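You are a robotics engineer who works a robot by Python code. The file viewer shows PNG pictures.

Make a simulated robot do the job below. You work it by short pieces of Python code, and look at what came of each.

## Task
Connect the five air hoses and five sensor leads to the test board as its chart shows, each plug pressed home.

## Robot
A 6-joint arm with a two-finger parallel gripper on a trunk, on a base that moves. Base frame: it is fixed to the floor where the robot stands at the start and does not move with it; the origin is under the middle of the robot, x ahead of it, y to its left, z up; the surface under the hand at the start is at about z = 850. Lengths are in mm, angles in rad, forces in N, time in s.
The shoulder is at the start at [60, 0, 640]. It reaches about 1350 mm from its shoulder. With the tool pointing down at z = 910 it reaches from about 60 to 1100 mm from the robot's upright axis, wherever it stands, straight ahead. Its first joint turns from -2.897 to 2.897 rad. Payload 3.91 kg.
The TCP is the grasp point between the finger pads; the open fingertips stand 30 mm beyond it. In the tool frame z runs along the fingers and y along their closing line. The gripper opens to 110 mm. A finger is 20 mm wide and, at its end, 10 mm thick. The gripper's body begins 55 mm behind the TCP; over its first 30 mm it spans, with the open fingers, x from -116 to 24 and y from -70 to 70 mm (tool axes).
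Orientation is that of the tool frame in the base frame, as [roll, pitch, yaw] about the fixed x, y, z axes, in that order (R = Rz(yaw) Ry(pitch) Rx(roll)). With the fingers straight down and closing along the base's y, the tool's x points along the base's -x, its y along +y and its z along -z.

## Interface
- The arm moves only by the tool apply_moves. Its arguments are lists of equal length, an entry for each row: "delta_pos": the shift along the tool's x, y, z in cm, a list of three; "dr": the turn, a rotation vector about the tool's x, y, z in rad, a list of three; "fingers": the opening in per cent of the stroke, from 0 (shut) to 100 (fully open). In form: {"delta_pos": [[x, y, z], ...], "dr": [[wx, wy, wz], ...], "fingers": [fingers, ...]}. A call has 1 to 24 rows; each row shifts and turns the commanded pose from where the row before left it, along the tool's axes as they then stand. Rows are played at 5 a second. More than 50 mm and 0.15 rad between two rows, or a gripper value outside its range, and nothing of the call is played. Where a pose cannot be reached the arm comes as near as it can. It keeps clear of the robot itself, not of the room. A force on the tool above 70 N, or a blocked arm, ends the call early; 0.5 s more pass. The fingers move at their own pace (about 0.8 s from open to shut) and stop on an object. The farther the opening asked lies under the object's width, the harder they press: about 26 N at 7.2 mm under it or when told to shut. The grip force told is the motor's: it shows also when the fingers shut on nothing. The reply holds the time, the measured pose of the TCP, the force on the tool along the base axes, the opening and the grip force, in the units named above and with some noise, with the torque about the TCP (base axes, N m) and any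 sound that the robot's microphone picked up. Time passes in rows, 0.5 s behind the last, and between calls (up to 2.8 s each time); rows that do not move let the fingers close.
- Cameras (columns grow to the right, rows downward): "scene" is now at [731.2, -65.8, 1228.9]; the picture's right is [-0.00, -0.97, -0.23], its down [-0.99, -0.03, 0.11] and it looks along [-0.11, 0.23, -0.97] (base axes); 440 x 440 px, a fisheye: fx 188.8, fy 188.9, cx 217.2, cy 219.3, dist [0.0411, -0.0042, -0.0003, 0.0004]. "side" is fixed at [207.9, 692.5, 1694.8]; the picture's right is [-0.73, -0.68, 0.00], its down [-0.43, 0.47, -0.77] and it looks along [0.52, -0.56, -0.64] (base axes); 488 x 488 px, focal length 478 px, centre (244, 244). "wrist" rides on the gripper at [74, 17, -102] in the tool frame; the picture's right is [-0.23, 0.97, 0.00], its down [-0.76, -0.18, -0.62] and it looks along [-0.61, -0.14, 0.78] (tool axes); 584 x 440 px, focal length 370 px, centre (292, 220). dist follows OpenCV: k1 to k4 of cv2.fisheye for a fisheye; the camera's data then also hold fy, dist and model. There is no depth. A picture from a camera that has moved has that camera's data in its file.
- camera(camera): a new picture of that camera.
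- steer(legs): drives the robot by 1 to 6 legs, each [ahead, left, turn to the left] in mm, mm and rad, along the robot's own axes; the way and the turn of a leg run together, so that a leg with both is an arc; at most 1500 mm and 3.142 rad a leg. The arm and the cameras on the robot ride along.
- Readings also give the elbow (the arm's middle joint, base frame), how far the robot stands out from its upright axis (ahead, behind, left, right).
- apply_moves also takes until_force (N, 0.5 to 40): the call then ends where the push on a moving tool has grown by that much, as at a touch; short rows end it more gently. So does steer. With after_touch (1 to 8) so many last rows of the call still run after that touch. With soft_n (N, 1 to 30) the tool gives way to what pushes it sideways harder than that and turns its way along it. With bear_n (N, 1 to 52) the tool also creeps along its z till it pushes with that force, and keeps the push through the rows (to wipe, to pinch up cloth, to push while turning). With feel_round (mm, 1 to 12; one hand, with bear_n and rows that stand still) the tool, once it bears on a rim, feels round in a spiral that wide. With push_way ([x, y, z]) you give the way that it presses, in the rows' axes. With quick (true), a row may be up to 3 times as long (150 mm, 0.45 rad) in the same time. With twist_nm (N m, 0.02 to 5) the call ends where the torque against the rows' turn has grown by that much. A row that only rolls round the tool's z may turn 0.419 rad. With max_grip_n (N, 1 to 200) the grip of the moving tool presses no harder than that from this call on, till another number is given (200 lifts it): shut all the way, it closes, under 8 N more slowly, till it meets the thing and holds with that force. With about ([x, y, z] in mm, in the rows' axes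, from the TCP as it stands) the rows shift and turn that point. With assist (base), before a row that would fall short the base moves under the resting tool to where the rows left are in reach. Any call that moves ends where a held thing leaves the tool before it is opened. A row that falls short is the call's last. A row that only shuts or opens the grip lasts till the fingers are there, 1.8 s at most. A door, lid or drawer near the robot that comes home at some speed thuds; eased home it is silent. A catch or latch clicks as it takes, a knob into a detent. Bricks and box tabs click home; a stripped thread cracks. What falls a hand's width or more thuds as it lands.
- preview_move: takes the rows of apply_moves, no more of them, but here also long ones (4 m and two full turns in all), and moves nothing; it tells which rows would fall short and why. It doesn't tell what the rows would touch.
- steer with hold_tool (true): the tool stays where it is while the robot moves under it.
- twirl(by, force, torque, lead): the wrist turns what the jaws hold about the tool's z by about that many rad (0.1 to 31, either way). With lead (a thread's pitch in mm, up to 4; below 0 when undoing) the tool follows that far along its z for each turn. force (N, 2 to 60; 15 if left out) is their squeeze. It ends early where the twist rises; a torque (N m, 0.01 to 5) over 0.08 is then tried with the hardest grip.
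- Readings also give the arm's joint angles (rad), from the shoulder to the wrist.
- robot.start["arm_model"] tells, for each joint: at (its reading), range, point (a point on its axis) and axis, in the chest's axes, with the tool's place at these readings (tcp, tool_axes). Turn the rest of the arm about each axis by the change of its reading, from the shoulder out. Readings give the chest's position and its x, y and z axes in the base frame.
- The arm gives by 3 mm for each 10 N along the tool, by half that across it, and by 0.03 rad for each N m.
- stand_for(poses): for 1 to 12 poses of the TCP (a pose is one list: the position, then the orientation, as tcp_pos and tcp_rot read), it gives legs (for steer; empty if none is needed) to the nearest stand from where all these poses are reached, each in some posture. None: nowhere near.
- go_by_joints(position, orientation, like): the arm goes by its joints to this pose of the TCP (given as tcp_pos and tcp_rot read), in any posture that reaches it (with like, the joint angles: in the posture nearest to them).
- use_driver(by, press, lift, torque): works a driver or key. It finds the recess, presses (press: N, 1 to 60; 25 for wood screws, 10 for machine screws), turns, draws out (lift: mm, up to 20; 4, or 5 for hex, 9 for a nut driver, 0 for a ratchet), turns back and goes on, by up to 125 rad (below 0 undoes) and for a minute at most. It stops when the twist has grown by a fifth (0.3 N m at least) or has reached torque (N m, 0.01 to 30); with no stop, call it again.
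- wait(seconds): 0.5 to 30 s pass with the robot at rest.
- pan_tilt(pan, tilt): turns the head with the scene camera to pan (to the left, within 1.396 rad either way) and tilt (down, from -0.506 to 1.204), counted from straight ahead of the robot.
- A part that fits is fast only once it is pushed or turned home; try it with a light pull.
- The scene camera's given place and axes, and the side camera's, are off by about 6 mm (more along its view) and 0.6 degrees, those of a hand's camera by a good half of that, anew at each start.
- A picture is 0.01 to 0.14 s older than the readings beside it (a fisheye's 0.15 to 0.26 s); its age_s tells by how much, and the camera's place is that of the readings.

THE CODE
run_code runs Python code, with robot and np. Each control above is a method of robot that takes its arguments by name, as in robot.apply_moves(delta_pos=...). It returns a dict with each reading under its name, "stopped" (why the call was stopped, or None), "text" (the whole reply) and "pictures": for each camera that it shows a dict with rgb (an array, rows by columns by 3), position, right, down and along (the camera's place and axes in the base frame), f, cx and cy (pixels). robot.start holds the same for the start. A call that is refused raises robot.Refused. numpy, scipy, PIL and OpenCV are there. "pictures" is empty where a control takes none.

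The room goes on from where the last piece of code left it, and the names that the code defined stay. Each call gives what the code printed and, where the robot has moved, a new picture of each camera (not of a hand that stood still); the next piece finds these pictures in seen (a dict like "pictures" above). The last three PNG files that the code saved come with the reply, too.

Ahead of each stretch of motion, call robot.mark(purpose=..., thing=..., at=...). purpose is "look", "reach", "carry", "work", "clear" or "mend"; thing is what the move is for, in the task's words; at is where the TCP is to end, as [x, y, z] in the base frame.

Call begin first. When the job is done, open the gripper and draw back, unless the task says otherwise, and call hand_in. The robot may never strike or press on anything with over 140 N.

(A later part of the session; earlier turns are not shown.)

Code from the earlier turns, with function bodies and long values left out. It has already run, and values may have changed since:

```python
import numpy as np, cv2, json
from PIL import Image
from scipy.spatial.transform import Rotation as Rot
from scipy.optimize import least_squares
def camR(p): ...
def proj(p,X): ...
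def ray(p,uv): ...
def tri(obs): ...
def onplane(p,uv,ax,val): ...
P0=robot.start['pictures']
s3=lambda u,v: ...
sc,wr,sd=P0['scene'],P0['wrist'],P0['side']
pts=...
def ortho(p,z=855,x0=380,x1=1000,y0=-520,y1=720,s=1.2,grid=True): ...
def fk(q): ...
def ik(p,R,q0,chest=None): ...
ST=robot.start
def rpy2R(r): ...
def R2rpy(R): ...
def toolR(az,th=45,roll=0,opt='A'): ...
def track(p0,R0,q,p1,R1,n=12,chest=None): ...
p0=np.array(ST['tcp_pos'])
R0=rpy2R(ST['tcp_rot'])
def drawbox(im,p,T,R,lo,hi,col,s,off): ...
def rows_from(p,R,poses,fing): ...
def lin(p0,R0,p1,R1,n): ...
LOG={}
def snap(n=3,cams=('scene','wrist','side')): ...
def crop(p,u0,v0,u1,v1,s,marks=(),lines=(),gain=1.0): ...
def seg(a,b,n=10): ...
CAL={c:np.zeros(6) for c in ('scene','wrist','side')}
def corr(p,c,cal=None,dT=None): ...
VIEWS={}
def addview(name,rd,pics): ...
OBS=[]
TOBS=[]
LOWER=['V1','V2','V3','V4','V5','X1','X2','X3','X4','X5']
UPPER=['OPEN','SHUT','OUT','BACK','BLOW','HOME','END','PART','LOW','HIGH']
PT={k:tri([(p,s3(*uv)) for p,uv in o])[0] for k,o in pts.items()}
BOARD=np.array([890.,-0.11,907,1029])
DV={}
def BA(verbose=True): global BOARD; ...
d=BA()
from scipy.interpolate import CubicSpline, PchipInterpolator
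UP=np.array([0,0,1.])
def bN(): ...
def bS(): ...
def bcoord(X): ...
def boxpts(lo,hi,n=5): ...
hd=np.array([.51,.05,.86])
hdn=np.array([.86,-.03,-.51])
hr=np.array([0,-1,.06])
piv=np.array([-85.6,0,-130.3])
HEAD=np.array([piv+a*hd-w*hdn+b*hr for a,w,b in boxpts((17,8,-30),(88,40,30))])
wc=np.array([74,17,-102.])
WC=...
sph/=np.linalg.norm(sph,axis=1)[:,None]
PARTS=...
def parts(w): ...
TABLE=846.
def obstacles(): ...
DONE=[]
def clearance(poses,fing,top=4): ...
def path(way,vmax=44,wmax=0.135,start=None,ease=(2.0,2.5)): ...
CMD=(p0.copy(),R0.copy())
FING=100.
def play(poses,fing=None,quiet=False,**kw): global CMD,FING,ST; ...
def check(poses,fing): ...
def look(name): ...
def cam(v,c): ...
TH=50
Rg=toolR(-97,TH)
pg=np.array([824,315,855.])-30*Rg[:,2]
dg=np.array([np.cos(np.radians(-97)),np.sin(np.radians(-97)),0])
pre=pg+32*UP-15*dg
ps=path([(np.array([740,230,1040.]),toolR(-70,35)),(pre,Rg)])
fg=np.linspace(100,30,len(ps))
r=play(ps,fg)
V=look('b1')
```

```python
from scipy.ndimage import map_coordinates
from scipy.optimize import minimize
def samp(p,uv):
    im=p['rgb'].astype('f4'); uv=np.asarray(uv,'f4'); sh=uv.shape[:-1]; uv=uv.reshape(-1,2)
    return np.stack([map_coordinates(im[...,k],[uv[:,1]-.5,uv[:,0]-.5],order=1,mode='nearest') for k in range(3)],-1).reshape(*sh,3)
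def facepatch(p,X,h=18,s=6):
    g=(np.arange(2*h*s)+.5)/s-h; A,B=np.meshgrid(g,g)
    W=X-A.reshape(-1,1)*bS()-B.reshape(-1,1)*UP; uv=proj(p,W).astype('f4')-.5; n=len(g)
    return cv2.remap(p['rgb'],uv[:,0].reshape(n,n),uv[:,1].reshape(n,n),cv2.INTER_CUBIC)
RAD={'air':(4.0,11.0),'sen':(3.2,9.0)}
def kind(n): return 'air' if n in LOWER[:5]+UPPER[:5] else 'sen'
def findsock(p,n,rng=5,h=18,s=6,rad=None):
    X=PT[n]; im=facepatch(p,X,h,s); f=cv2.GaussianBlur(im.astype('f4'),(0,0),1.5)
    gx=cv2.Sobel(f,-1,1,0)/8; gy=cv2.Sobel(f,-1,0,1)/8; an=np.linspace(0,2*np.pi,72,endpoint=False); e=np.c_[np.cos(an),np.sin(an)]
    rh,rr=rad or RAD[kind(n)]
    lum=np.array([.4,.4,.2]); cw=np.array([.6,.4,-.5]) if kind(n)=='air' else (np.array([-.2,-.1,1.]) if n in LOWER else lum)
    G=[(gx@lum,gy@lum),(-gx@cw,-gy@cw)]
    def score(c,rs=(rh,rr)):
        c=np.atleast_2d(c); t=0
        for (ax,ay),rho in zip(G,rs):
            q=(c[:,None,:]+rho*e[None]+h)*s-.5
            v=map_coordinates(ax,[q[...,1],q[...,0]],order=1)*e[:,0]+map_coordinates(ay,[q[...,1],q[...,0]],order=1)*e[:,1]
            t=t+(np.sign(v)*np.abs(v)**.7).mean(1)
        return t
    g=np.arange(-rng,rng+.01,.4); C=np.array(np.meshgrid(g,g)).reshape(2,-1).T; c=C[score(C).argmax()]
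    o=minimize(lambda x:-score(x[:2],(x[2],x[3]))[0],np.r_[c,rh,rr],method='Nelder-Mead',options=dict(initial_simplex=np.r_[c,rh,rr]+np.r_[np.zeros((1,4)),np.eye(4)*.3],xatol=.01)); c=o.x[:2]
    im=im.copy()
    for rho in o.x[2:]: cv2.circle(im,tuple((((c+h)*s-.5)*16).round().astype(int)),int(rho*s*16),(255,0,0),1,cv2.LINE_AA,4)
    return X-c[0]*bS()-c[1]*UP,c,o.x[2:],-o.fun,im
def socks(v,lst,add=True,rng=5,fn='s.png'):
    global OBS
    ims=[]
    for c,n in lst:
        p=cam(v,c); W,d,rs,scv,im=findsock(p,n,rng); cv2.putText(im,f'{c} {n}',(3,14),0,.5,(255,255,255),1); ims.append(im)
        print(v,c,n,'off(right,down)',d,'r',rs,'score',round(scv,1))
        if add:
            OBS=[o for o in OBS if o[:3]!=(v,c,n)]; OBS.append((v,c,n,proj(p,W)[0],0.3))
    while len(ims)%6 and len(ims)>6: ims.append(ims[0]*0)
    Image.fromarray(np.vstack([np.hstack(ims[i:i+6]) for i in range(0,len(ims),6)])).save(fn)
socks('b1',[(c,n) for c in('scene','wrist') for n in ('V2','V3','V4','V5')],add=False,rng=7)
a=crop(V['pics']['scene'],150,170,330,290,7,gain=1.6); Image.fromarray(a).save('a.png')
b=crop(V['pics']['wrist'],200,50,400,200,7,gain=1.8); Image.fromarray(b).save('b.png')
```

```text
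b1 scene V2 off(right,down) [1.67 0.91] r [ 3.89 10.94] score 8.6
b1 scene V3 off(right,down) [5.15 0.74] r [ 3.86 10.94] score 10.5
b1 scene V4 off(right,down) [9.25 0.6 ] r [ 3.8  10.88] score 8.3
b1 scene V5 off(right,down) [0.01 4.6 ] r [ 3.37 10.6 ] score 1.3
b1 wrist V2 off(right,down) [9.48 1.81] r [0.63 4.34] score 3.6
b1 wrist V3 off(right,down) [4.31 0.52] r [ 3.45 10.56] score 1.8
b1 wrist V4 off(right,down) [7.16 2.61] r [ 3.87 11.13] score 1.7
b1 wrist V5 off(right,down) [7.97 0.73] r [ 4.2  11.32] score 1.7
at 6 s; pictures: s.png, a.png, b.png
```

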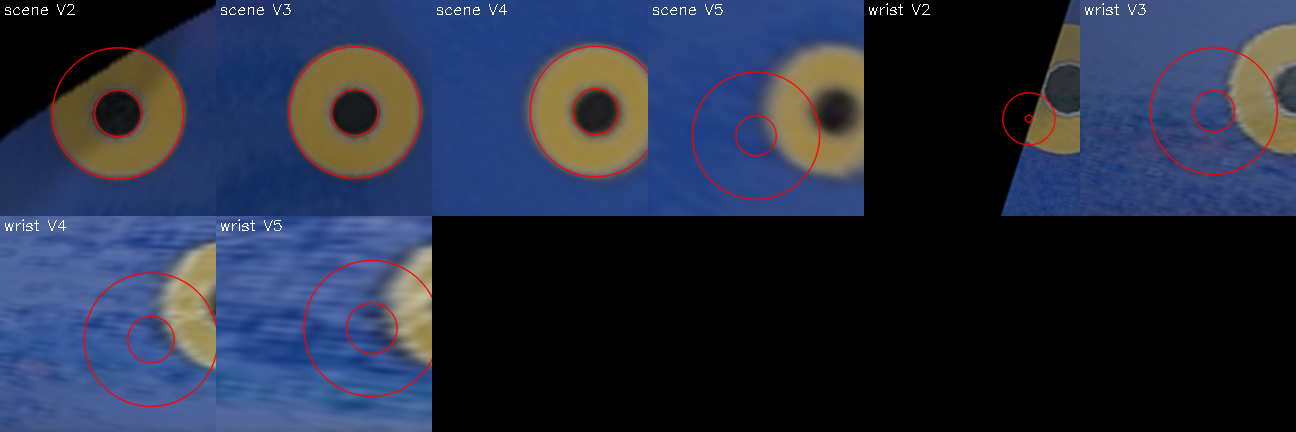

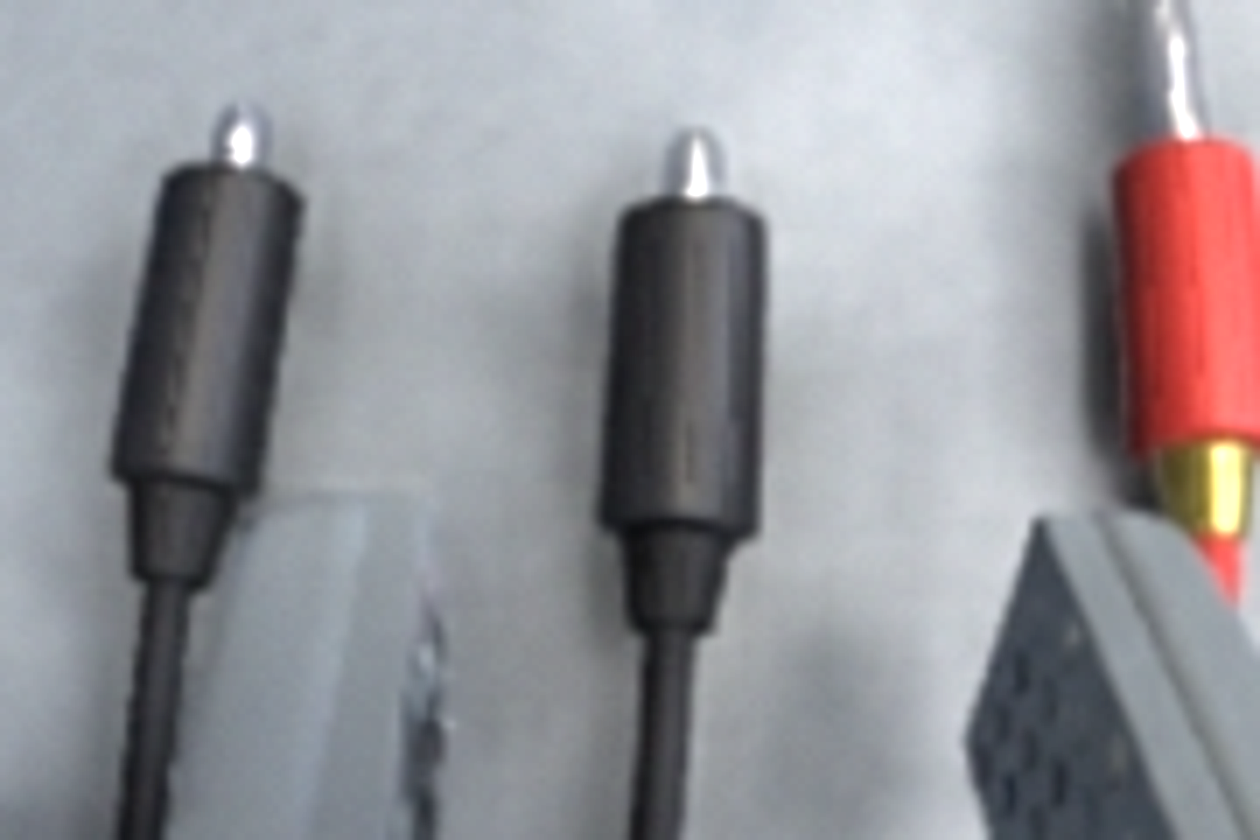

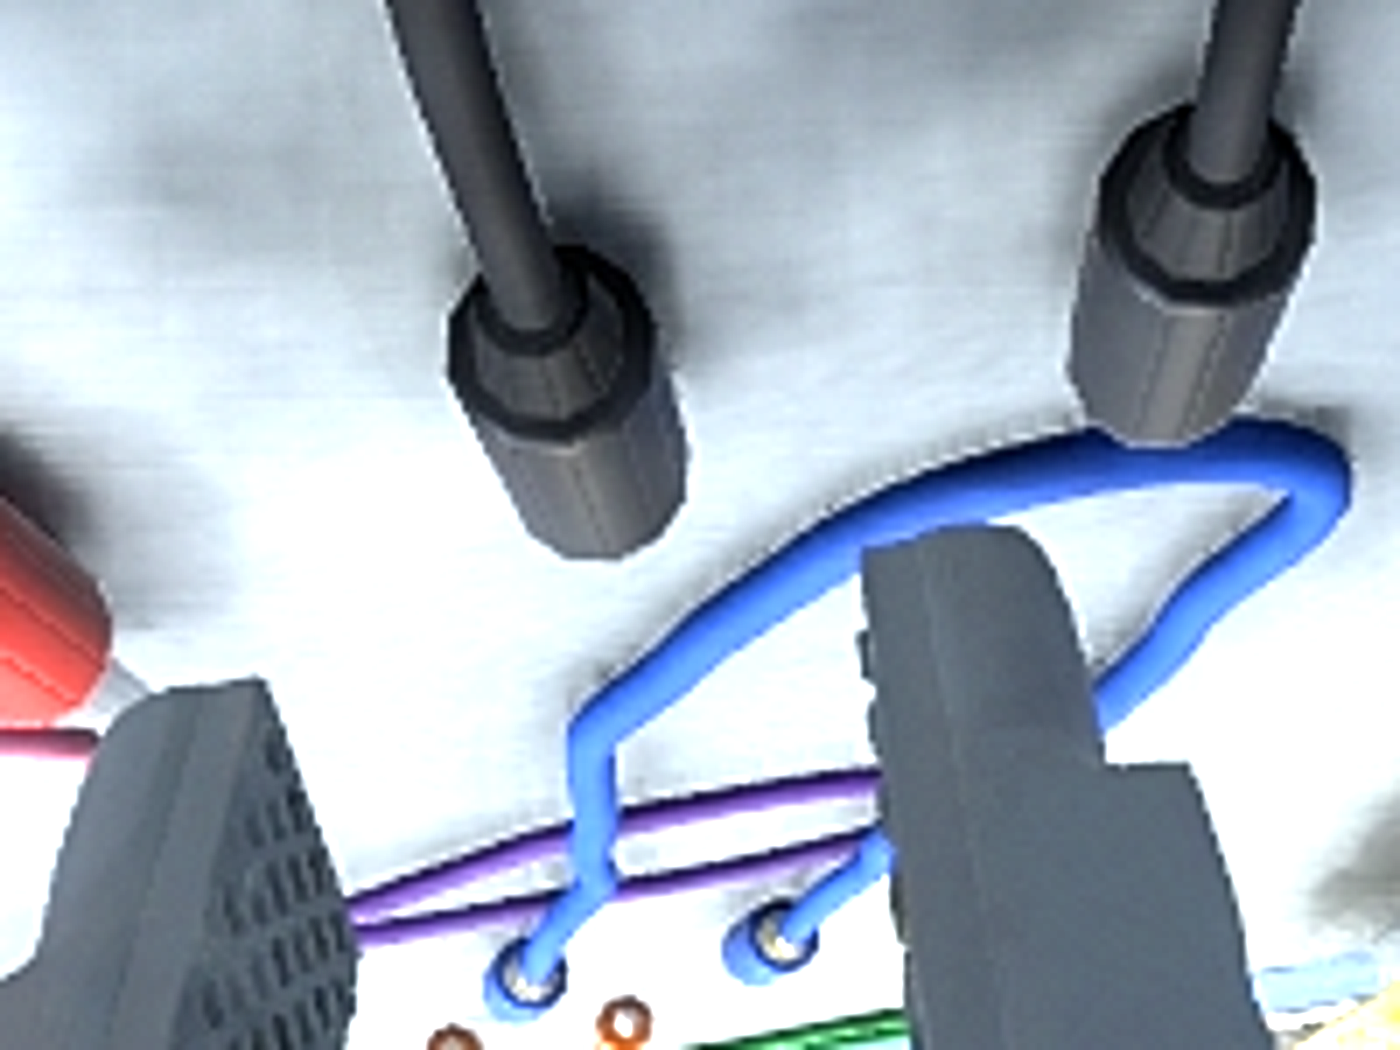

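```python
for c,sc_,n,uv in [('scene',3,'V2',(110,958)),('scene',3,'V3',(174,576)),('scene',3,'V4',(292,319)),('scene',3,'V5',(381,188)),('wrist',2.5,'V2',(1437,396)),('wrist',2.5,'V3',(1246,448)),('wrist',2.5,'V4',(1152,476)),('wrist',2.5,'V5',(1097,491))]:
    OBS.append(('b1',c,n,np.array(uv)/sc_,0.6))
h=32.9/2
for c,off,X,uv in [('wrist',(200,50),(10,-h,30),(263,678)),('wrist',(200,50),(-10,-h,30),(357,975)),('wrist',(200,50),(10,h,30),(863,549)),('scene',(150,170),(-10,-h,30),(1037,517)),('scene',(150,170),(10,-h,30),(966,745)),('scene',(150,170),(-10,h,30),(428,490))]:
    TOBS.append(('b1',c,np.array(X,float),np.array(off)+np.array(uv)/7,0.7))
FP=np.zeros(3)
def BA(verbose=True):
    global BOARD,FP
    names=sorted({o[2] for o in OBS}); vs=sorted({o[0] for o in OBS}|{o[0] for o in TOBS})
    cams=['scene','wrist','side']
    x0=np.r_[np.concatenate([CAL[c] for c in cams]),BOARD,FP,np.concatenate([PT[n] for n in names]),np.concatenate([DV.get(v,np.zeros(6)) for v in vs])]
    n0=25; n1=n0+3*len(names)
    grp={}
    for v,c,n,uv,s in OBS: grp.setdefault((v,c),[]).append((names.index(n),uv[0],uv[1],s))
    grp={k:np.array(g) for k,g in grp.items()}
    tg={}
    for v,c,X,uv,s in TOBS: tg.setdefault((v,c),[]).append(np.r_[X,uv,s])
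    tg={k:np.array(g) for k,g in tg.items()}
    si=[i for i,n in enumerate(names) if n in LOWER+UPPER]; sl=np.array([names[i] in LOWER for i in si])
    def f(x,det=False):
        cal={c:x[6*i:6*i+6] for i,c in enumerate(cams)}; b=x[18:22]; fp=x[22:25]; P=x[n0:n1].reshape(-1,3); D=x[n1:].reshape(-1,6); res=[]; dd={}
        for (v,c),g in grp.items():
            V=VIEWS[v]; p=corr(V['pics'][c],c,cal,(V['p'],D[vs.index(v)]))
            e=proj(p,P[g[:,0].astype(int)])-g[:,1:3]; res.append((e/g[:,3:4]).ravel()); dd[v,c]=e
        for (v,c),g in tg.items():
            V=VIEWS[v]; p=corr(V['pics'][c],c,cal); X=g[:,:3]+np.sign(g[:,:3])*fp; e=proj(p,X@V['R'].T+V['p'])-g[:,3:5]; res.append((e/g[:,5:6]).ravel()); dd[v,c,'tool']=e
        for c,sp,sr in (('scene',6,.01),('wrist',3.5,.006),('side',6,.01)): res+= [cal[c][:3]/sp,cal[c][3:]/sr]
        res+=[(D[:,:3]/0.25).ravel(),(D[:,3:]/0.001).ravel(),fp/0.5]
        res+=[(P[si,0]-b[0]+np.tan(b[1])*P[si,1])/0.2,(P[si,2]-np.where(sl,b[2],b[3]))/0.2]
        return dd if det else np.concatenate(res)
    s=least_squares(f,x0,x_scale='jac',loss='soft_l1',f_scale=2.0,max_nfev=25); x=s.x
    for i,c in enumerate(cams): CAL[c]=x[6*i:6*i+6]
    BOARD=x[18:22]; FP=x[22:25]
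    for i,n in enumerate(names): PT[n]=x[n0+3*i:n0+3*i+3]
    for i,v in enumerate(vs): DV[v]=x[n1+6*i:n1+6*i+6]
    if verbose:
        sg=np.sqrt(np.diag(np.linalg.inv(s.jac.T@s.jac)))
        for i,c in enumerate(cams): print(c,CAL[c][:3],np.degrees(CAL[c][3:]),'+-',sg[6*i:6*i+3],np.degrees(sg[6*i+3:6*i+6]))
        print('board',BOARD[0].round(2),np.degrees(BOARD[1]).round(2),BOARD[2:],'+-',sg[18:22],'FP',FP)
        print({'/'.join(k):round(float(np.sqrt((e**2).mean())),2) for k,e in f(x,True).items()})
    return f(x,True)
d=BA()
RAD['air']=(3.9,10.95)
socks('b1',[(c,n) for c in('scene','wrist') for n in ('V2','V3','V4','V5')],rng=3)
d=BA()
print(DV)
```

```text
scene [-5.35  0.76  6.77] [-0.37  0.1  -0.25] +- [0.32 0.46 0.82] [0.13 0.1  0.12]
wrist [ 2.59  1.29 -2.01] [-0.43  0.1  -0.37] +- [0.5  0.57 1.23] [0.11 0.12 0.12]
side [ 3.88  5.77 17.5 ] [ 0.02  0.07 -0.21] +- [4.44 4.1  2.91] [0.2  0.21 0.14]
board 877.3 -6.0 [ 909.18 1028.56] +- [0.6  0.   0.58 0.78] FP [-0.02  1.48 -0.62]
{'s0/scene': 0.25, 's0/wrist': 0.2, 's0/side': 0.16, 'b1/scene': 0.23, 'b1/wrist': 0.21, 's1/wrist/tool': 2.13, 's1/scene/tool': 2.38, 'b1/wrist/tool': 2.24, 'b1/scene/tool': 4.52}
b1 scene V2 off(right,down) [-0.54 -0.15] r [ 3.6  10.13] score 9.0
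b1 scene V3 off(right,down) [-0.01  0.13] r [ 3.6  10.22] score 10.9
b1 scene V4 off(right,down) [-0.09  0.42] r [ 3.54 10.2 ] score 9.4
b1 scene V5 off(right,down) [1.1  0.79] r [ 3.48 10.28] score 7.2
b1 wrist V2 off(right,down) [ 0.2  -0.18] r [3.63 9.8 ] score 9.4
b1 wrist V3 off(right,down) [ 0.49 -0.39] r [ 3.66 10.13] score 10.0
b1 wrist V4 off(right,down) [-0.1  -0.39] r [ 3.63 10.08] score 9.2
b1 wrist V5 off(right,down) [ 0.66 -0.5 ] r [ 3.76 10.12] score 8.1
scene [-5.45  1.3   6.05] [-0.27  0.1  -0.37] +- [0.29 0.47 0.94] [0.11 0.09 0.11]
wrist [ 2.66  1.69 -2.6 ] [-0.44  0.1  -0.45] +- [0.47 0.66 1.34] [0.1  0.11 0.12]
side [ 4.09  6.53 14.59] [ 0.07  0.04 -0.23] +- [4.44 4.13 3.03] [0.2  0.21 0.14]
board 877.42 -5.93 [ 909.78 1029.31] +- [0.54 0.   0.67 0.85] FP [-0.03  1.54 -1.24]
{'s0/scene': 0.24, 's0/wrist': 0.21, 's0/side': 0.16, 'b1/scene': 0.19, 'b1/wrist': 0.14, 's1/wrist/tool': 2.2, 's1/scene/tool': 2.3, 'b1/wrist/tool': 2.2, 'b1/scene/tool': 4.61}
{'s0': array([-0.08,  0.01,  0.13,  0.  , -0.  ,  0.  ]), 's1': array([0., 0., 0., 0., 0., 0.]), 'b1': array([ 0.08,  0.  , -0.11,  0.  ,  0.  ,  0.  ])}
at 6 s; pictures: s.png
```

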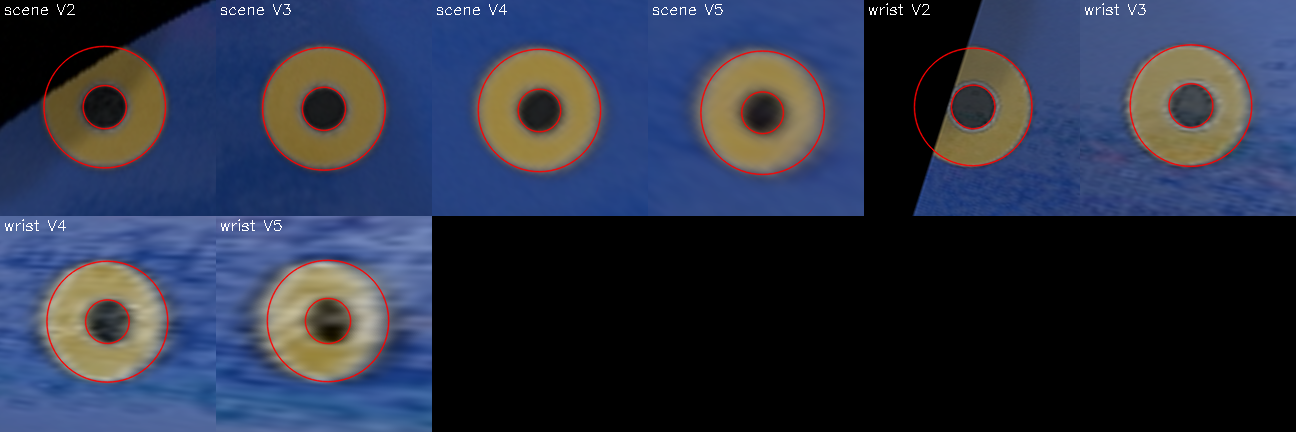

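```python
for k in d:
    if len(k)==3: print(k,d[k].round(1).tolist())
def tricorners():
    for v in ('s1','b1'):
        V=VIEWS[v]; g={}
        for vv,c,X,uv,s in TOBS_ALL:
            if vv==v: g.setdefault(tuple(X),[]).append((corr(V['pics'][c],c),uv))
        for X,o in g.items():
            if len(o)==2:
                W,e=tri(o); print(v,np.array(X),V['R'].T@(W-V['p']),np.round(e,2))
TOBS_ALL=list(TOBS); tricorners()
for v in ('s0','s1','b1'):
    V=VIEWS[v]
    for c in ('scene','wrist'):
        p=V['pics'][c]; print(v,c,V['R'].T@(p['position']-V['p']),np.degrees(Rot.from_matrix(V['R'].T@camR(p)).as_rotvec()))
print(ST['head pan, tilt'])
```

```text
('s1', 'wrist', 'tool') [[-4.8, -1.6], [-3.4, -0.4], [-0.7, -0.6], [-0.9, 0.1]]
('s1', 'scene', 'tool') [[1.2, 0.7], [1.9, 2.5], [4.1, 1.6], [3.2, 0.9]]
('b1', 'wrist', 'tool') [[1.7, 1.7], [2.4, -1.0], [3.6, 2.0]]
('b1', 'scene', 'tool') [[-1.1, -7.0], [-1.8, -4.9], [-4.1, -5.8]]
s1 [ 10. -55.  30.] [  9.12 -54.4   28.63] [0.43 0.43]
s1 [-10. -55.  30.] [-10.45 -54.76  29.29] [0.61 0.61]
s1 [10. 55. 30.] [ 9.14 57.35 29.57] [0.36 0.36]
s1 [-10.  55.  30.] [-10.16  57.05  28.93] [0.13 0.13]
b1 [ 10.   -16.45  30.  ] [ 11.49 -18.43  27.16] [0.43 0.43]
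b1 [-10.   -16.45  30.  ] [ -8.48 -18.22  26.09] [0.16 0.16]
s0 scene [-99.51  22.6  -34.46] [-15.21  -5.66 -90.16]
s0 wrist [  74.     18.51 -102.65] [-27.44 -34.68  98.8 ]
s1 scene [-57.4    5.42 -34.76] [-26.65  21.68 -88.44]
s1 wrist [  73.9    18.51 -102.85] [-27.4  -34.62  98.81]
b1 scene [-56.88   5.1  -34.83] [-26.65  21.67 -88.41]
b1 wrist [  75.85   16.89 -102.96] [-27.41 -34.72  98.82]
[0.058, 0.539]
at 6 s; pictures: none, as the robot has not moved
```

```python
def mount(v,c):
    V=VIEWS[v]; p=V['pics'][c]; return V['R'].T@(p['position']-V['p']),V['R'].T@camR(p)
MOUNT={'wrist':mount('s1','wrist'),'scene':mount('s1','scene')}; M0=mount('s0','scene')
def rigid(V,m0=None):
    for c in ('scene','wrist'):
        p=dict(V['pics'][c]); t,R=m0 if (m0 and c=='scene') else MOUNT[c]
        p['position']=V['p']+V['R']@t; p['right'],p['down'],p['along']=(V['R']@R).T; V['pics']=dict(V['pics']); V['pics'][c]=p
rigid(VIEWS['s0'],M0); rigid(VIEWS['s1']); rigid(VIEWS['b1'])
def look(name):
    pics={c:robot.camera(camera=c)['pictures'][c] for c in ('scene','wrist','side')}
    V=addview(name,ST,pics); rigid(V); return V
d=BA()
for k in d:
    if len(k)==3: print(k,d[k].round(1).tolist())
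tricorners()
V=VIEWS['b1']
def fingerlines(V):
    L=[]
    for y in (-V['w']/2,V['w']/2):
        L.append(np.r_[seg((-10,y,-30),(-10,y,30)),seg((-10,y,30),(10,y,30)),seg((10,y,30),(10,y,-30))]@V['R'].T+V['p'])
    return L
Image.fromarray(crop(corr(V['pics']['scene'],'scene'),110,220,400,440,4.5,lines=fingerlines(V),gain=1.6)).save('a.png')
Image.fromarray(crop(corr(V['pics']['wrist'],'wrist'),130,100,420,310,4.5,lines=fingerlines(V),gain=1.8)).save('b.png')
```

```text
scene [-5.88  1.92  4.65] [-0.14  0.16 -0.39] +- [0.31 0.55 0.95] [0.11 0.09 0.11]
wrist [ 1.39  1.5  -3.61] [-0.61  0.17 -0.36] +- [0.34 0.75 1.11] [0.1  0.1  0.11]
side [ 2.95  6.8  12.42] [ 0.14  0.08 -0.22] +- [4.37 4.16 3.1 ] [0.2  0.21 0.14]
board 878.03 -5.91 [ 911.2  1030.73] +- [0.54 0.   0.75 0.91] FP [-0.19  1.12 -2.11]
{'s0/scene': 0.26, 's0/wrist': 0.28, 's0/side': 0.17, 'b1/scene': 0.23, 'b1/wrist': 0.25, 's1/wrist/tool': 0.63, 's1/scene/tool': 2.38, 'b1/wrist/tool': 1.3, 'b1/scene/tool': 3.71}
('s1', 'wrist', 'tool') [[-1.0, -0.5], [-0.2, -0.1], [0.7, 0.9], [0.4, 0.6]]
('s1', 'scene', 'tool') [[3.3, 0.9], [3.6, 2.2], [2.7, 1.8], [2.3, 0.4]]
('b1', 'wrist', 'tool') [[-0.1, -0.1], [0.5, -3.1], [-0.0, 0.4]]
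('b1', 'scene', 'tool') [[-1.7, -5.7], [-2.1, -4.6], [-1.4, -4.4]]
s1 [ 10. -55.  30.] [  9.72 -55.31  28.05] [0.57 0.57]
s1 [-10. -55.  30.] [-10.04 -55.83  28.87] [0.72 0.72]
s1 [10. 55. 30.] [ 9.33 57.15 28.72] [1.09 1.09]
s1 [-10.  55.  30.] [-10.08  56.85  28.02] [0.87 0.87]
b1 [ 10.   -16.45  30.  ] [ 10.57 -17.63  25.79] [0.67 0.67]
b1 [-10.   -16.45  30.  ] [ -9.34 -17.42  24.72] [0.07 0.07]
at 6 s; pictures: a.png, b.png
```

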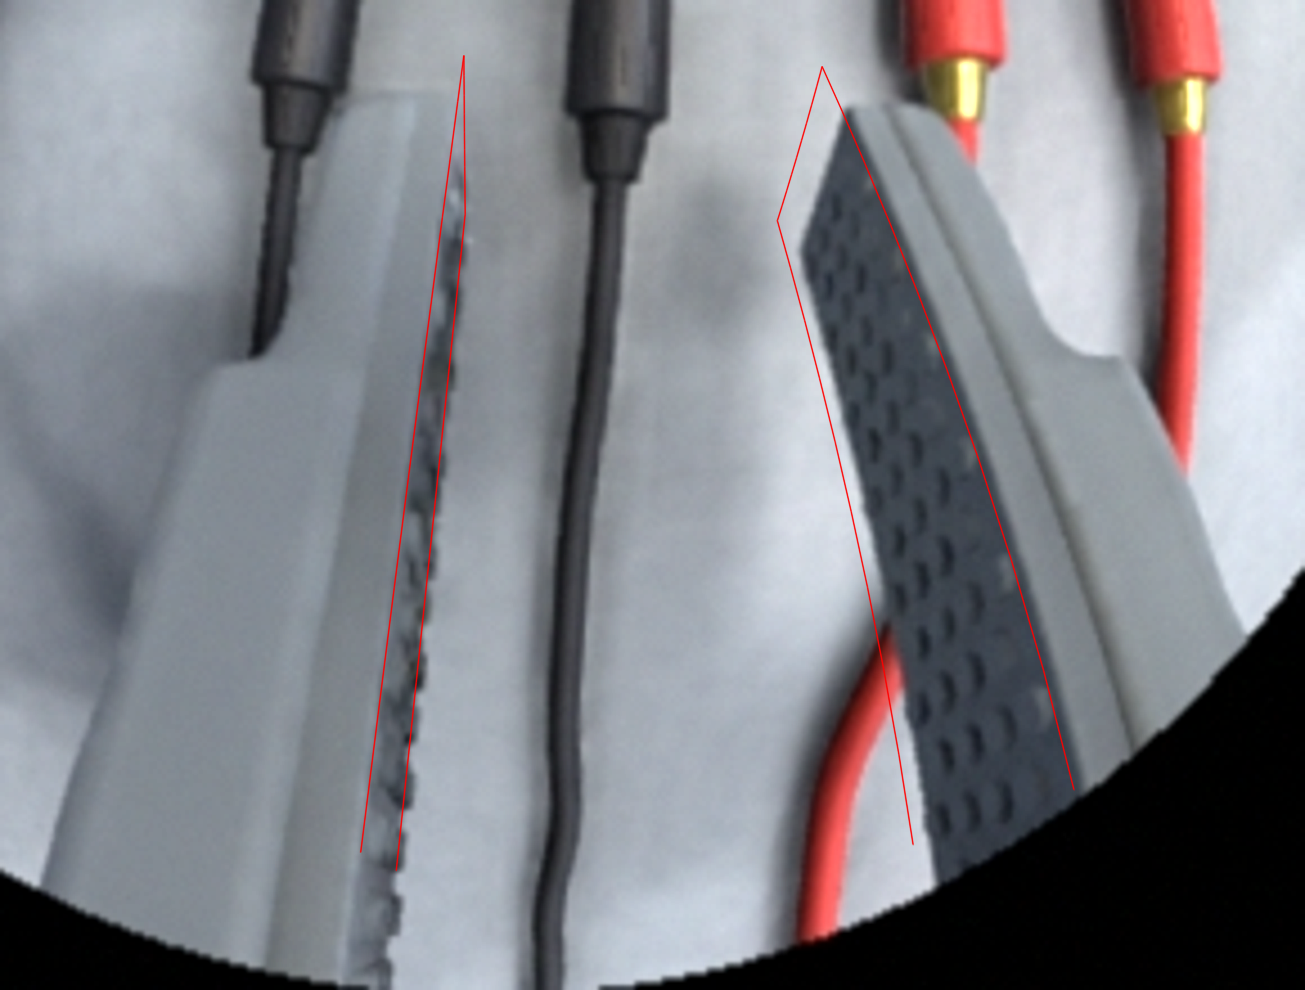

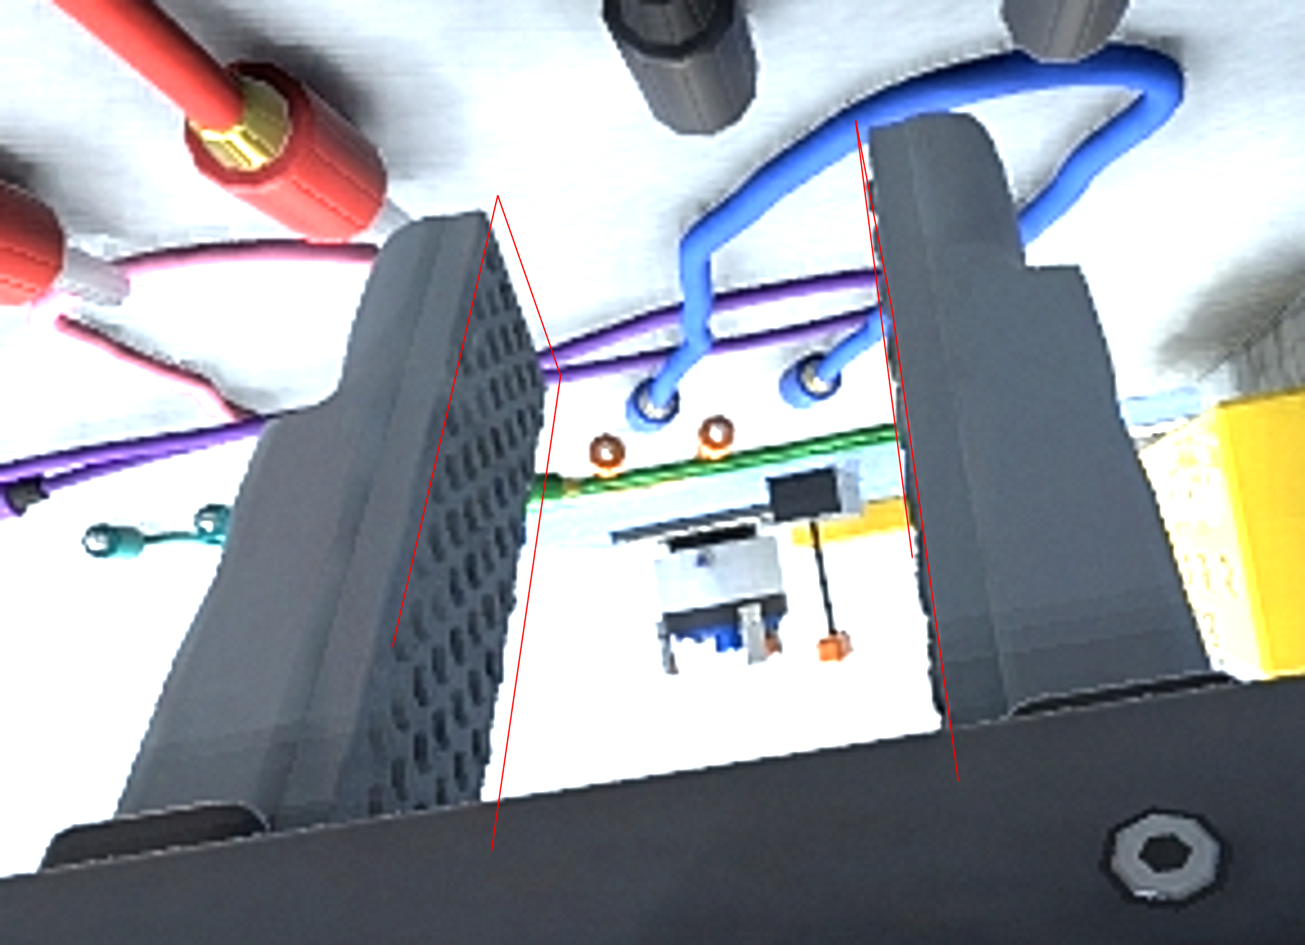

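```python
TOBS=[t for t in TOBS_ALL if t[:2]!=('s1','scene') and not (t[:2]==('b1','wrist') and t[2][0]<0)]
OBS_ALL=list(OBS)
d=BA()
for k in d:
    if len(k)==3: print(k,d[k].round(1).tolist())
tricorners()
# check the s1 head picture against known table points
p=cam('s1','scene')
Image.fromarray(crop(p,120,0,380,150,5,marks=[PT[n] for n in ('blueA','blueB','orA','orB','pinkA','X1','X2','X3','X4','X5')])).save('a.png')
OBS=[o for o in OBS_ALL if not(o[0]=='s0' and o[1]=='scene' and o[2] in LOWER[1:5])]; 
for n in PT: print(n,PT[n],end='; ')
OBS=OBS_ALL
```

```text
scene [-6.56  1.21  3.4 ] [-0.21  0.06 -0.28] +- [0.23 0.62 1.08] [0.12 0.09 0.12]
wrist [ 0.91  3.21 -5.04] [-0.53  0.31 -0.26] +- [0.35 0.84 1.19] [0.1  0.1  0.11]
side [ 2.9   5.39 12.28] [ 0.13  0.06 -0.12] +- [4.37 4.08 3.32] [0.2  0.21 0.14]
board 878.11 -6.02 [ 912.84 1032.3 ] +- [0.55 0.   0.82 0.99] FP [-0.25  0.95 -4.37]
{'s0/scene': 0.26, 's0/wrist': 0.27, 's0/side': 0.17, 'b1/scene': 0.25, 'b1/wrist': 0.26, 's1/wrist/tool': 0.48, 'b1/wrist/tool': 0.28, 'b1/scene/tool': 0.75}
('s1', 'wrist', 'tool') [[-0.8, -0.6], [-0.1, -0.3], [0.5, 0.6], [0.2, 0.1]]
('b1', 'wrist', 'tool') [[0.3, -0.4], [-0.2, 0.2]]
('b1', 'scene', 'tool') [[-0.0, -1.3], [-0.6, -0.8], [0.7, 0.4]]
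s1 [ 10. -55.  30.] [  9.14 -55.53  27.48] [1.15 1.15]
s1 [-10. -55.  30.] [-10.77 -56.11  28.37] [1.28 1.28]
s1 [10. 55. 30.] [ 8.21 57.77 28.05] [1.39 1.39]
s1 [-10.  55.  30.] [-11.34  57.36  27.22] [1.11 1.11]
b1 [ 10.   -16.45  30.  ] [  9.82 -17.54  25.17] [0.08 0.08]
b1 [-10.   -16.45  30.  ] [-10.25 -17.35  24.09] [0.5 0.5]
X1 [873.62 -42.92 912.86]; X2 [867.68 -99.   912.85]; X3 [ 861.77 -154.83  912.84]; X4 [ 855.8  -211.04  912.8 ]; X5 [ 849.92 -266.79  912.8 ]; HOME [ 877.49   -6.01 1032.31]; END [ 871.58  -62.22 1032.31]; PART [ 862.35 -149.41 1032.31]; LOW [ 853.22 -236.12 1032.31]; BLOW [ 895.49  164.97 1032.29]; BACK [ 904.63  251.29 1032.29]; OUT [ 910.48  306.94 1032.3 ]; SHUT [ 919.92  396.08 1032.31]; OPEN [ 925.75  451.6  1032.27]; V5 [898.44 192.49 912.96]; V4 [904.34 248.11 912.92]; V3 [910.2  303.9  912.87]; V2 [915.95 359.69 912.74]; V1 [921.96 415.7  912.82]; blueA [763.3  -11.86 862.37]; blueB [718.91   9.74 862.36]; orA [ 699.26 -134.71  858.6 ]; orB [ 659.17 -120.8   858.31]; pinkA [651.08  -4.03 860.52]; limTL [ 894.9    22.38 1083.11]; limTR [ 884.73 -107.97 1079.36]; limBL [ 893.45   21.7  1005.8 ]; limBackTL [ 939.8    15.58 1086.46]; hubTL [887.24 -10.91 959.76]; hubBL [884.85  -9.29 882.45]; hubTR [ 850.01 -310.29  963.26]; HIGH [ 847.22 -292.72 1032.29];
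at 6 s; pictures: a.png
```

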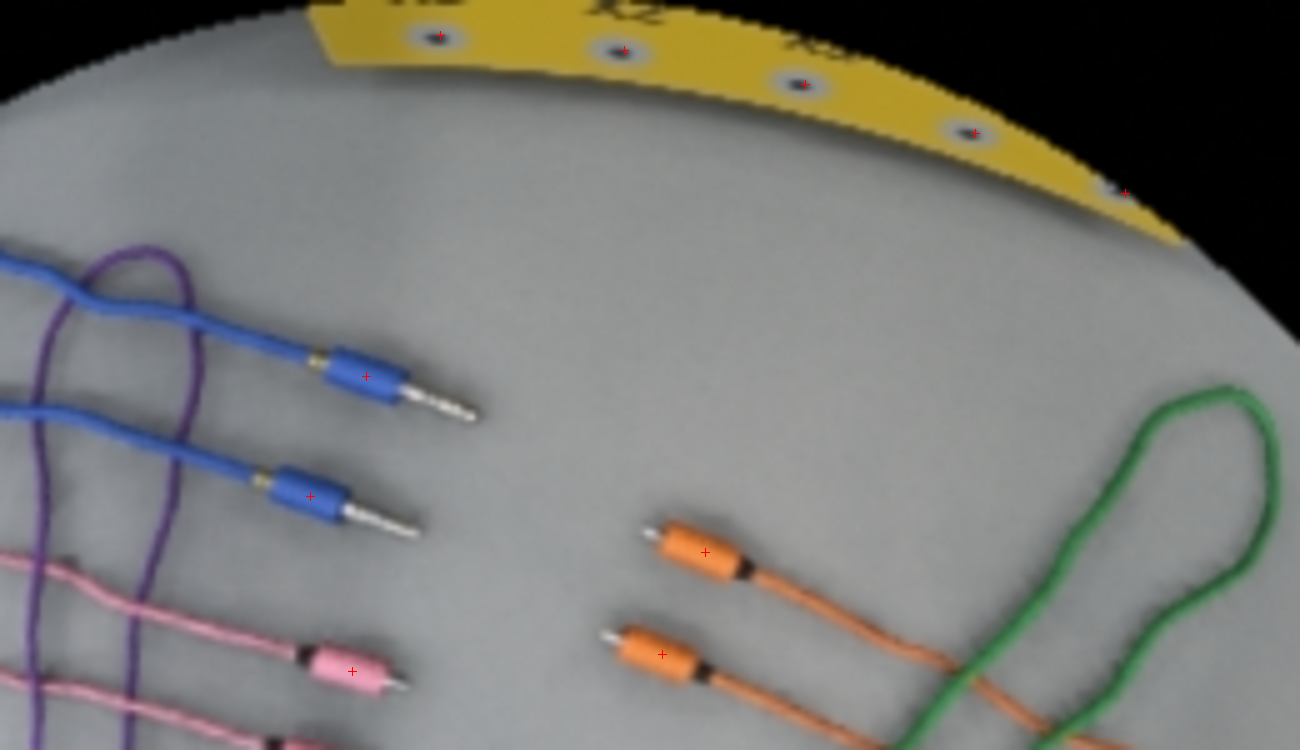

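```python
# s0 head picture gets its own calibration
CAL['scene0']=CAL['scene'].copy(); VIEWS['s0']['pics']['scene0']=VIEWS['s0']['pics']['scene']
OBS=[(v,'scene0' if (v,c)==('s0','scene') else c,n,uv,s) for v,c,n,uv,s in OBS_ALL]
DH={}
def headadj(p,h):
    q=dict(p); R=camR(p); pv=p['position']-97*R[:,2]+24.6*R[:,1]; Rd=Rot.from_rotvec(R[:,0]*h[0]+R[:,1]*h[1]).as_matrix()
    q['position']=pv+Rd@(p['position']-pv); q['right'],q['down'],q['along']=(Rd@R).T; return q
def BA(verbose=True,sp=0.4,sr=0.0015):
    global BOARD,FP
    names=sorted({o[2] for o in OBS}); vs=sorted({o[0] for o in OBS}|{o[0] for o in TOBS})
    cams=['scene','wrist','side','scene0']
    x0=np.r_[np.concatenate([CAL[c] for c in cams]),BOARD,FP,np.concatenate([PT[n] for n in names]),np.concatenate([np.r_[DV.get(v,np.zeros(6)),DH.get(v,np.zeros(2))] for v in vs])]
    n0=31; n1=n0+3*len(names)
    grp={}
    for v,c,n,uv,s in OBS: grp.setdefault((v,c),[]).append((names.index(n),uv[0],uv[1],s))
    grp={k:np.array(g) for k,g in grp.items()}
    tg={}
    for v,c,X,uv,s in TOBS: tg.setdefault((v,c),[]).append(np.r_[X,uv,s])
    tg={k:np.array(g) for k,g in tg.items()}
    si=[i for i,n in enumerate(names) if n in LOWER+UPPER]; sl=np.array([names[i] in LOWER for i in si])
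    SD=np.array([[2.5]*3+[.01]*3+[.002]*2 if v in('s0','s1') else [sp]*3+[sr]*3+[.002]*2 for v in vs])
    def f(x,det=False):
        cal={c:x[6*i:6*i+6] for i,c in enumerate(cams)}; b=x[24:28]; fp=x[28:31]; P=x[n0:n1].reshape(-1,3); D=x[n1:].reshape(-1,8); res=[]; dd={}
        for (v,c),g in grp.items():
            V=VIEWS[v]; dv=D[vs.index(v)]; p=corr(V['pics'][c],c,cal,(V['p'],dv[:6]))
            if c=='scene': p=headadj(p,dv[6:])
            e=proj(p,P[g[:,0].astype(int)])-g[:,1:3]; res.append((e/g[:,3:4]).ravel()); dd[v,c]=e
        for (v,c),g in tg.items():
            V=VIEWS[v]; p=corr(V['pics'][c],c,cal)
            if c=='scene': p=headadj(p,D[vs.index(v)][6:])
            X=g[:,:3]+np.sign(g[:,:3])*fp; e=proj(p,X@V['R'].T+V['p'])-g[:,3:5]; res.append((e/g[:,5:6]).ravel()); dd[v,c,'tool']=e
        for c,a,b_ in (('scene',6,.015),('wrist',3.5,.006),('side',6,.01),('scene0',6,.01)): res+= [cal[c][:3]/a,cal[c][3:]/b_]
        res+=[(D/SD).ravel(),fp/np.array([.5,.7,.2])]
        res+=[(P[si,0]-b[0]+np.tan(b[1])*P[si,1])/0.2,(P[si,2]-np.where(sl,b[2],b[3]))/0.2]
        return dd if det else np.concatenate(res)
    s=least_squares(f,x0,x_scale='jac',loss='soft_l1',f_scale=2.0,max_nfev=15); x=s.x
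    for i,c in enumerate(cams): CAL[c]=x[6*i:6*i+6]
    BOARD=x[24:28]; FP=x[28:31]
    for i,n in enumerate(names): PT[n]=x[n0+3*i:n0+3*i+3]
    for i,v in enumerate(vs): DV[v]=x[n1+8*i:n1+8*i+6]; DH[v]=x[n1+8*i+6:n1+8*i+8]
    if verbose:
        sg=np.sqrt(np.diag(np.linalg.inv(s.jac.T@s.jac)))
        for i,c in enumerate(cams): print(c,CAL[c][:3],np.degrees(CAL[c][3:]),'+-',sg[6*i:6*i+3],np.degrees(sg[6*i+3:6*i+6]))
        print('board',BOARD[0].round(2),np.degrees(BOARD[1]).round(2),BOARD[2:],'+-',sg[24:28],'FP',FP)
        print({'/'.join(k):round(float(np.sqrt((e**2).mean())),2) for k,e in f(x,True).items()})
        for v in vs: print(' ',v,DV[v][:3],np.degrees(DV[v][3:]),np.degrees(DH[v]))
    return f(x,True)
def cam(v,c,dv=True):
    V=VIEWS[v]; p=corr(V['pics'][c],c,None,(V['p'],DV.get(v,np.zeros(6))*dv))
    return headadj(p,DH.get(v,np.zeros(2))) if c=='scene' else p
# plug features in b1: centre of the body's rear face and of the boot's end
for n,a,b in [('kB_rear',(683,528),(551,345)),('kA_rear',(187,482),(1207,206))]:
    PT[n]=tri([(cam('b1','scene'),np.array([150,170])+np.array(a)/7),(cam('b1','wrist'),np.array([200,50])+np.array(b)/7)])[0]
    OBS+=[('b1','scene',n,np.array([150,170])+np.array(a)/7,0.8),('b1','wrist',n,np.array([200,50])+np.array(b)/7,0.5)]
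d=BA(); print(PT['kB_rear'],PT['kA_rear']); tricorners()
```

```text
scene [-5.38 -1.34  7.37] [-0.3  -0.54 -0.24] +- [0.89 0.44 0.71] [0.25 0.5  0.26]
wrist [ 1.76  1.07 -2.32] [-0.35 -0.02 -0.16] +- [0.6  0.43 0.82] [0.13 0.2  0.13]
side [ 4.71  3.51 10.39] [ 0.04  0.17 -0.11] +- [4.9  4.37 4.49] [0.21 0.24 0.19]
scene0 [-1.56  2.22  4.11] [-0.37 -0.47 -0.03] +- [1.9  2.01 1.56] [0.33 0.31 0.25]
board 877.36 -6.17 [ 910.52 1030.76] +- [1.28 0.   0.54 0.9 ] FP [-0.2   1.08 -0.02]
{'s0/scene0': 0.17, 's0/wrist': 0.13, 's0/side': 0.15, 'b1/scene': 0.29, 'b1/wrist': 0.09, 's1/wrist/tool': 0.26, 'b1/wrist/tool': 0.18, 'b1/scene/tool': 0.52}
  b1 [0.02 0.06 0.  ] [ 0.   -0.   -0.01] [-0.01 -0.01]
  s0 [-0.67 -1.18  1.22] [-0.37 -0.18  0.16] [0. 0.]
  s1 [0. 0. 0.] [0. 0. 0.] [0. 0.]
[824.57 318.67 856.72] [866.22 311.3  856.84]
s1 [ 10. -55.  30.] [  9.33 -55.78  32.42] [1.53 1.53]
s1 [-10. -55.  30.] [-10.64 -56.36  33.23] [1.68 1.68]
s1 [10. 55. 30.] [ 8.07 57.97 32.45] [1.3 1.3]
s1 [-10.  55.  30.] [-11.53  57.45  31.66] [1.01 1.01]
b1 [ 10.   -16.45  30.  ] [  9.79 -17.6   29.92] [0.02 0.02]
b1 [-10.   -16.45  30.  ] [-10.34 -17.47  28.73] [0.6 0.6]
at 6 s; pictures: none, as the robot has not moved
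```

```python
DIM={'sen':dict(rb=7.2,Lb=28.,rp=3.,Lp=9.),'air':dict(rb=7.7,Lb=28.,rp=3.2,Lp=28.)}
def dirv(az,el=0): az,el=np.radians([az,el]); return np.array([np.cos(az)*np.cos(el),np.sin(az)*np.cos(el),np.sin(el)])
def circ(c,d,r,n=32):
    a=np.cross(d,UP); a/=np.linalg.norm(a); b=np.cross(d,a); t=np.linspace(0,2*np.pi,n,endpoint=False)
    return c+r*(np.outer(np.cos(t),a)+np.outer(np.sin(t),b))
def hull(uv): return cv2.convexHull(uv.astype('f4'),clockwise=False)[:,0].astype(float)
def bodyhull(p,Pr,d,D): return hull(proj(p,np.r_[circ(Pr,d,D['rb']),circ(Pr+D['Lb']*d,d,D['rb'])]))
def pinhull(p,Pr,d,D):
    f=Pr+D['Lb']*d; r=D['rp']; return hull(proj(p,np.concatenate([circ(f,d,r,16)]+[circ(f+d*(D['Lp']-r+r*np.sin(a)),d,r*np.cos(a),16) for a in (0,.5,1.0,1.4)])))
def resample(H,n=120):
    H=np.r_[H,H[:1]]; s=np.r_[0,np.cumsum(np.linalg.norm(np.diff(H,axis=0),axis=1))]; t=(np.arange(n)+.5)/n*s[-1]
    f=lambda t:np.c_[np.interp(t%s[-1],s,H[:,0]),np.interp(t%s[-1],s,H[:,1])]
    T=f(t+.5)-f(t-.5); T/=np.linalg.norm(T,axis=1)[:,None]; N=np.c_[T[:,1],-T[:,0]]; P=f(t)
    if ((P-P.mean(0))*N).sum()<0: N=-N
    return P,N,s[-1]
def rs(im,uv):
    return cv2.remap(im,(uv[None,:,0]-.5).astype('f4'),(uv[None,:,1]-.5).astype('f4'),cv2.INTER_CUBIC,borderMode=cv2.BORDER_REPLICATE)[0]
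def fitplug(cams,Pr,az,k,el=0,free='xyza',D=None,blurs=(2.5,1.2,0.6),masks=None):
    D=dict(D or DIM[k]); x=np.array([*Pr,az,el,D['rb'],D['Lb']],float); idx=['xyzaerL'.index(c) for c in free]; st=np.array([1,1,1,2,2,.4,1.])
    for bl in blurs:
        ims=[cv2.GaussianBlur(np.sqrt(p['rgb'].astype('f4')),(0,0),bl) for p in cams]
        def sc(y):
            z=x.copy(); z[idx]=y; DD=dict(D,rb=z[5],Lb=z[6]); t=0
            for i,(p,im) in enumerate(zip(cams,ims)):
                P,N,Ls=resample(bodyhull(p,z[:3],dirv(z[3],z[4]),DD)); dl=max(.7,bl*.6)
                g=np.linalg.norm(rs(im,P+dl*N)-rs(im,P-dl*N),axis=1)**.8
                if masks is not None: g=g*rs(masks[i],P).clip(0,1)
                t+=g.mean()
            return -t
        y=x[idx]
        for rep in range(2):
            y=minimize(sc,y,method='Nelder-Mead',options=dict(initial_simplex=y+np.r_[np.zeros((1,len(idx))),np.diag(st[idx]*max(bl*.6,.5))*(-1)**rep],xatol=.02,fatol=1e-4)).x
        x[idx]=y
    D.update(rb=x[5],Lb=x[6]); return x[:3],x[3],x[4],D
def showplug(cams,Pr,d,D,fn='a.png',half=32,out=640,gain=1.4,marks=(),extra=(),ctr=None):
    ims=[]
    for p in cams:
        c=Pr+d*(D['Lb']+D['Lp'])/2 if ctr is None else ctr; uv=proj(p,c)[0]; hp=half*p['f']/np.linalg.norm(c-p['position']); s=out/(2*hp); o=uv-hp
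        M=np.array([[s,0,-o[0]*s+.5*s-.5],[0,s,-o[1]*s+.5*s-.5]]); im=np.clip(cv2.warpAffine(p['rgb'],M,(out,out),flags=cv2.INTER_CUBIC)*gain,0,255).astype('u1')
        for H,col in [(bodyhull(p,Pr,d,D),(255,0,0)),(pinhull(p,Pr,d,D),(255,0,255)),(proj(p,circ(Pr,d,D['rb'])),(255,255,0))]+[(proj(p,e),(0,255,0)) for e in extra]:
            cv2.polylines(im,[(((H-o)*s-.5)*16).round().astype('i4')],True,col,1,cv2.LINE_AA,4)
        for m in marks: cv2.drawMarker(im,tuple(((proj(p,m)[0]-o)*s).round().astype(int)),(0,255,0),cv2.MARKER_CROSS,11,1)
        ims.append(im)
    Image.fromarray(np.hstack(ims)).save(fn)
cs=[cam('b1','scene'),cam('b1','wrist')]
for n,P_,az,k,fn in [('B',PT['kB_rear'],-96,'sen','a.png'),('A',PT['kA_rear'],-96,'sen','b.png'),('red',np.array([776,325,857.5]),-97,'air','c.png')]:
    Pr,az,el,D=fitplug(cs,P_,az,k,free='xyzaerL'); print(n,Pr,round(az,1),round(el,1),D); showplug(cs,Pr,dirv(az,el),D,fn)
```

```text
B [824.61 318.61 856.93] -100.1 0.1 {'rb': np.float64(6.7807024265570215), 'Lb': np.float64(27.073802303118942), 'rp': 3.0, 'Lp': 9.0}
A [866.24 311.12 856.93] -100.4 1.0 {'rb': np.float64(6.7730865490030965), 'Lb': np.float64(26.992109647368657), 'rp': 3.0, 'Lp': 9.0}
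red [779.09 320.55 858.3 ] -108.5 -3.9 {'rb': np.float64(8.430535102975817), 'Lb': np.float64(31.201399752330374), 'rp': 3.2, 'Lp': 28.0}
at 6 s; pictures: a.png, b.png, c.png
```

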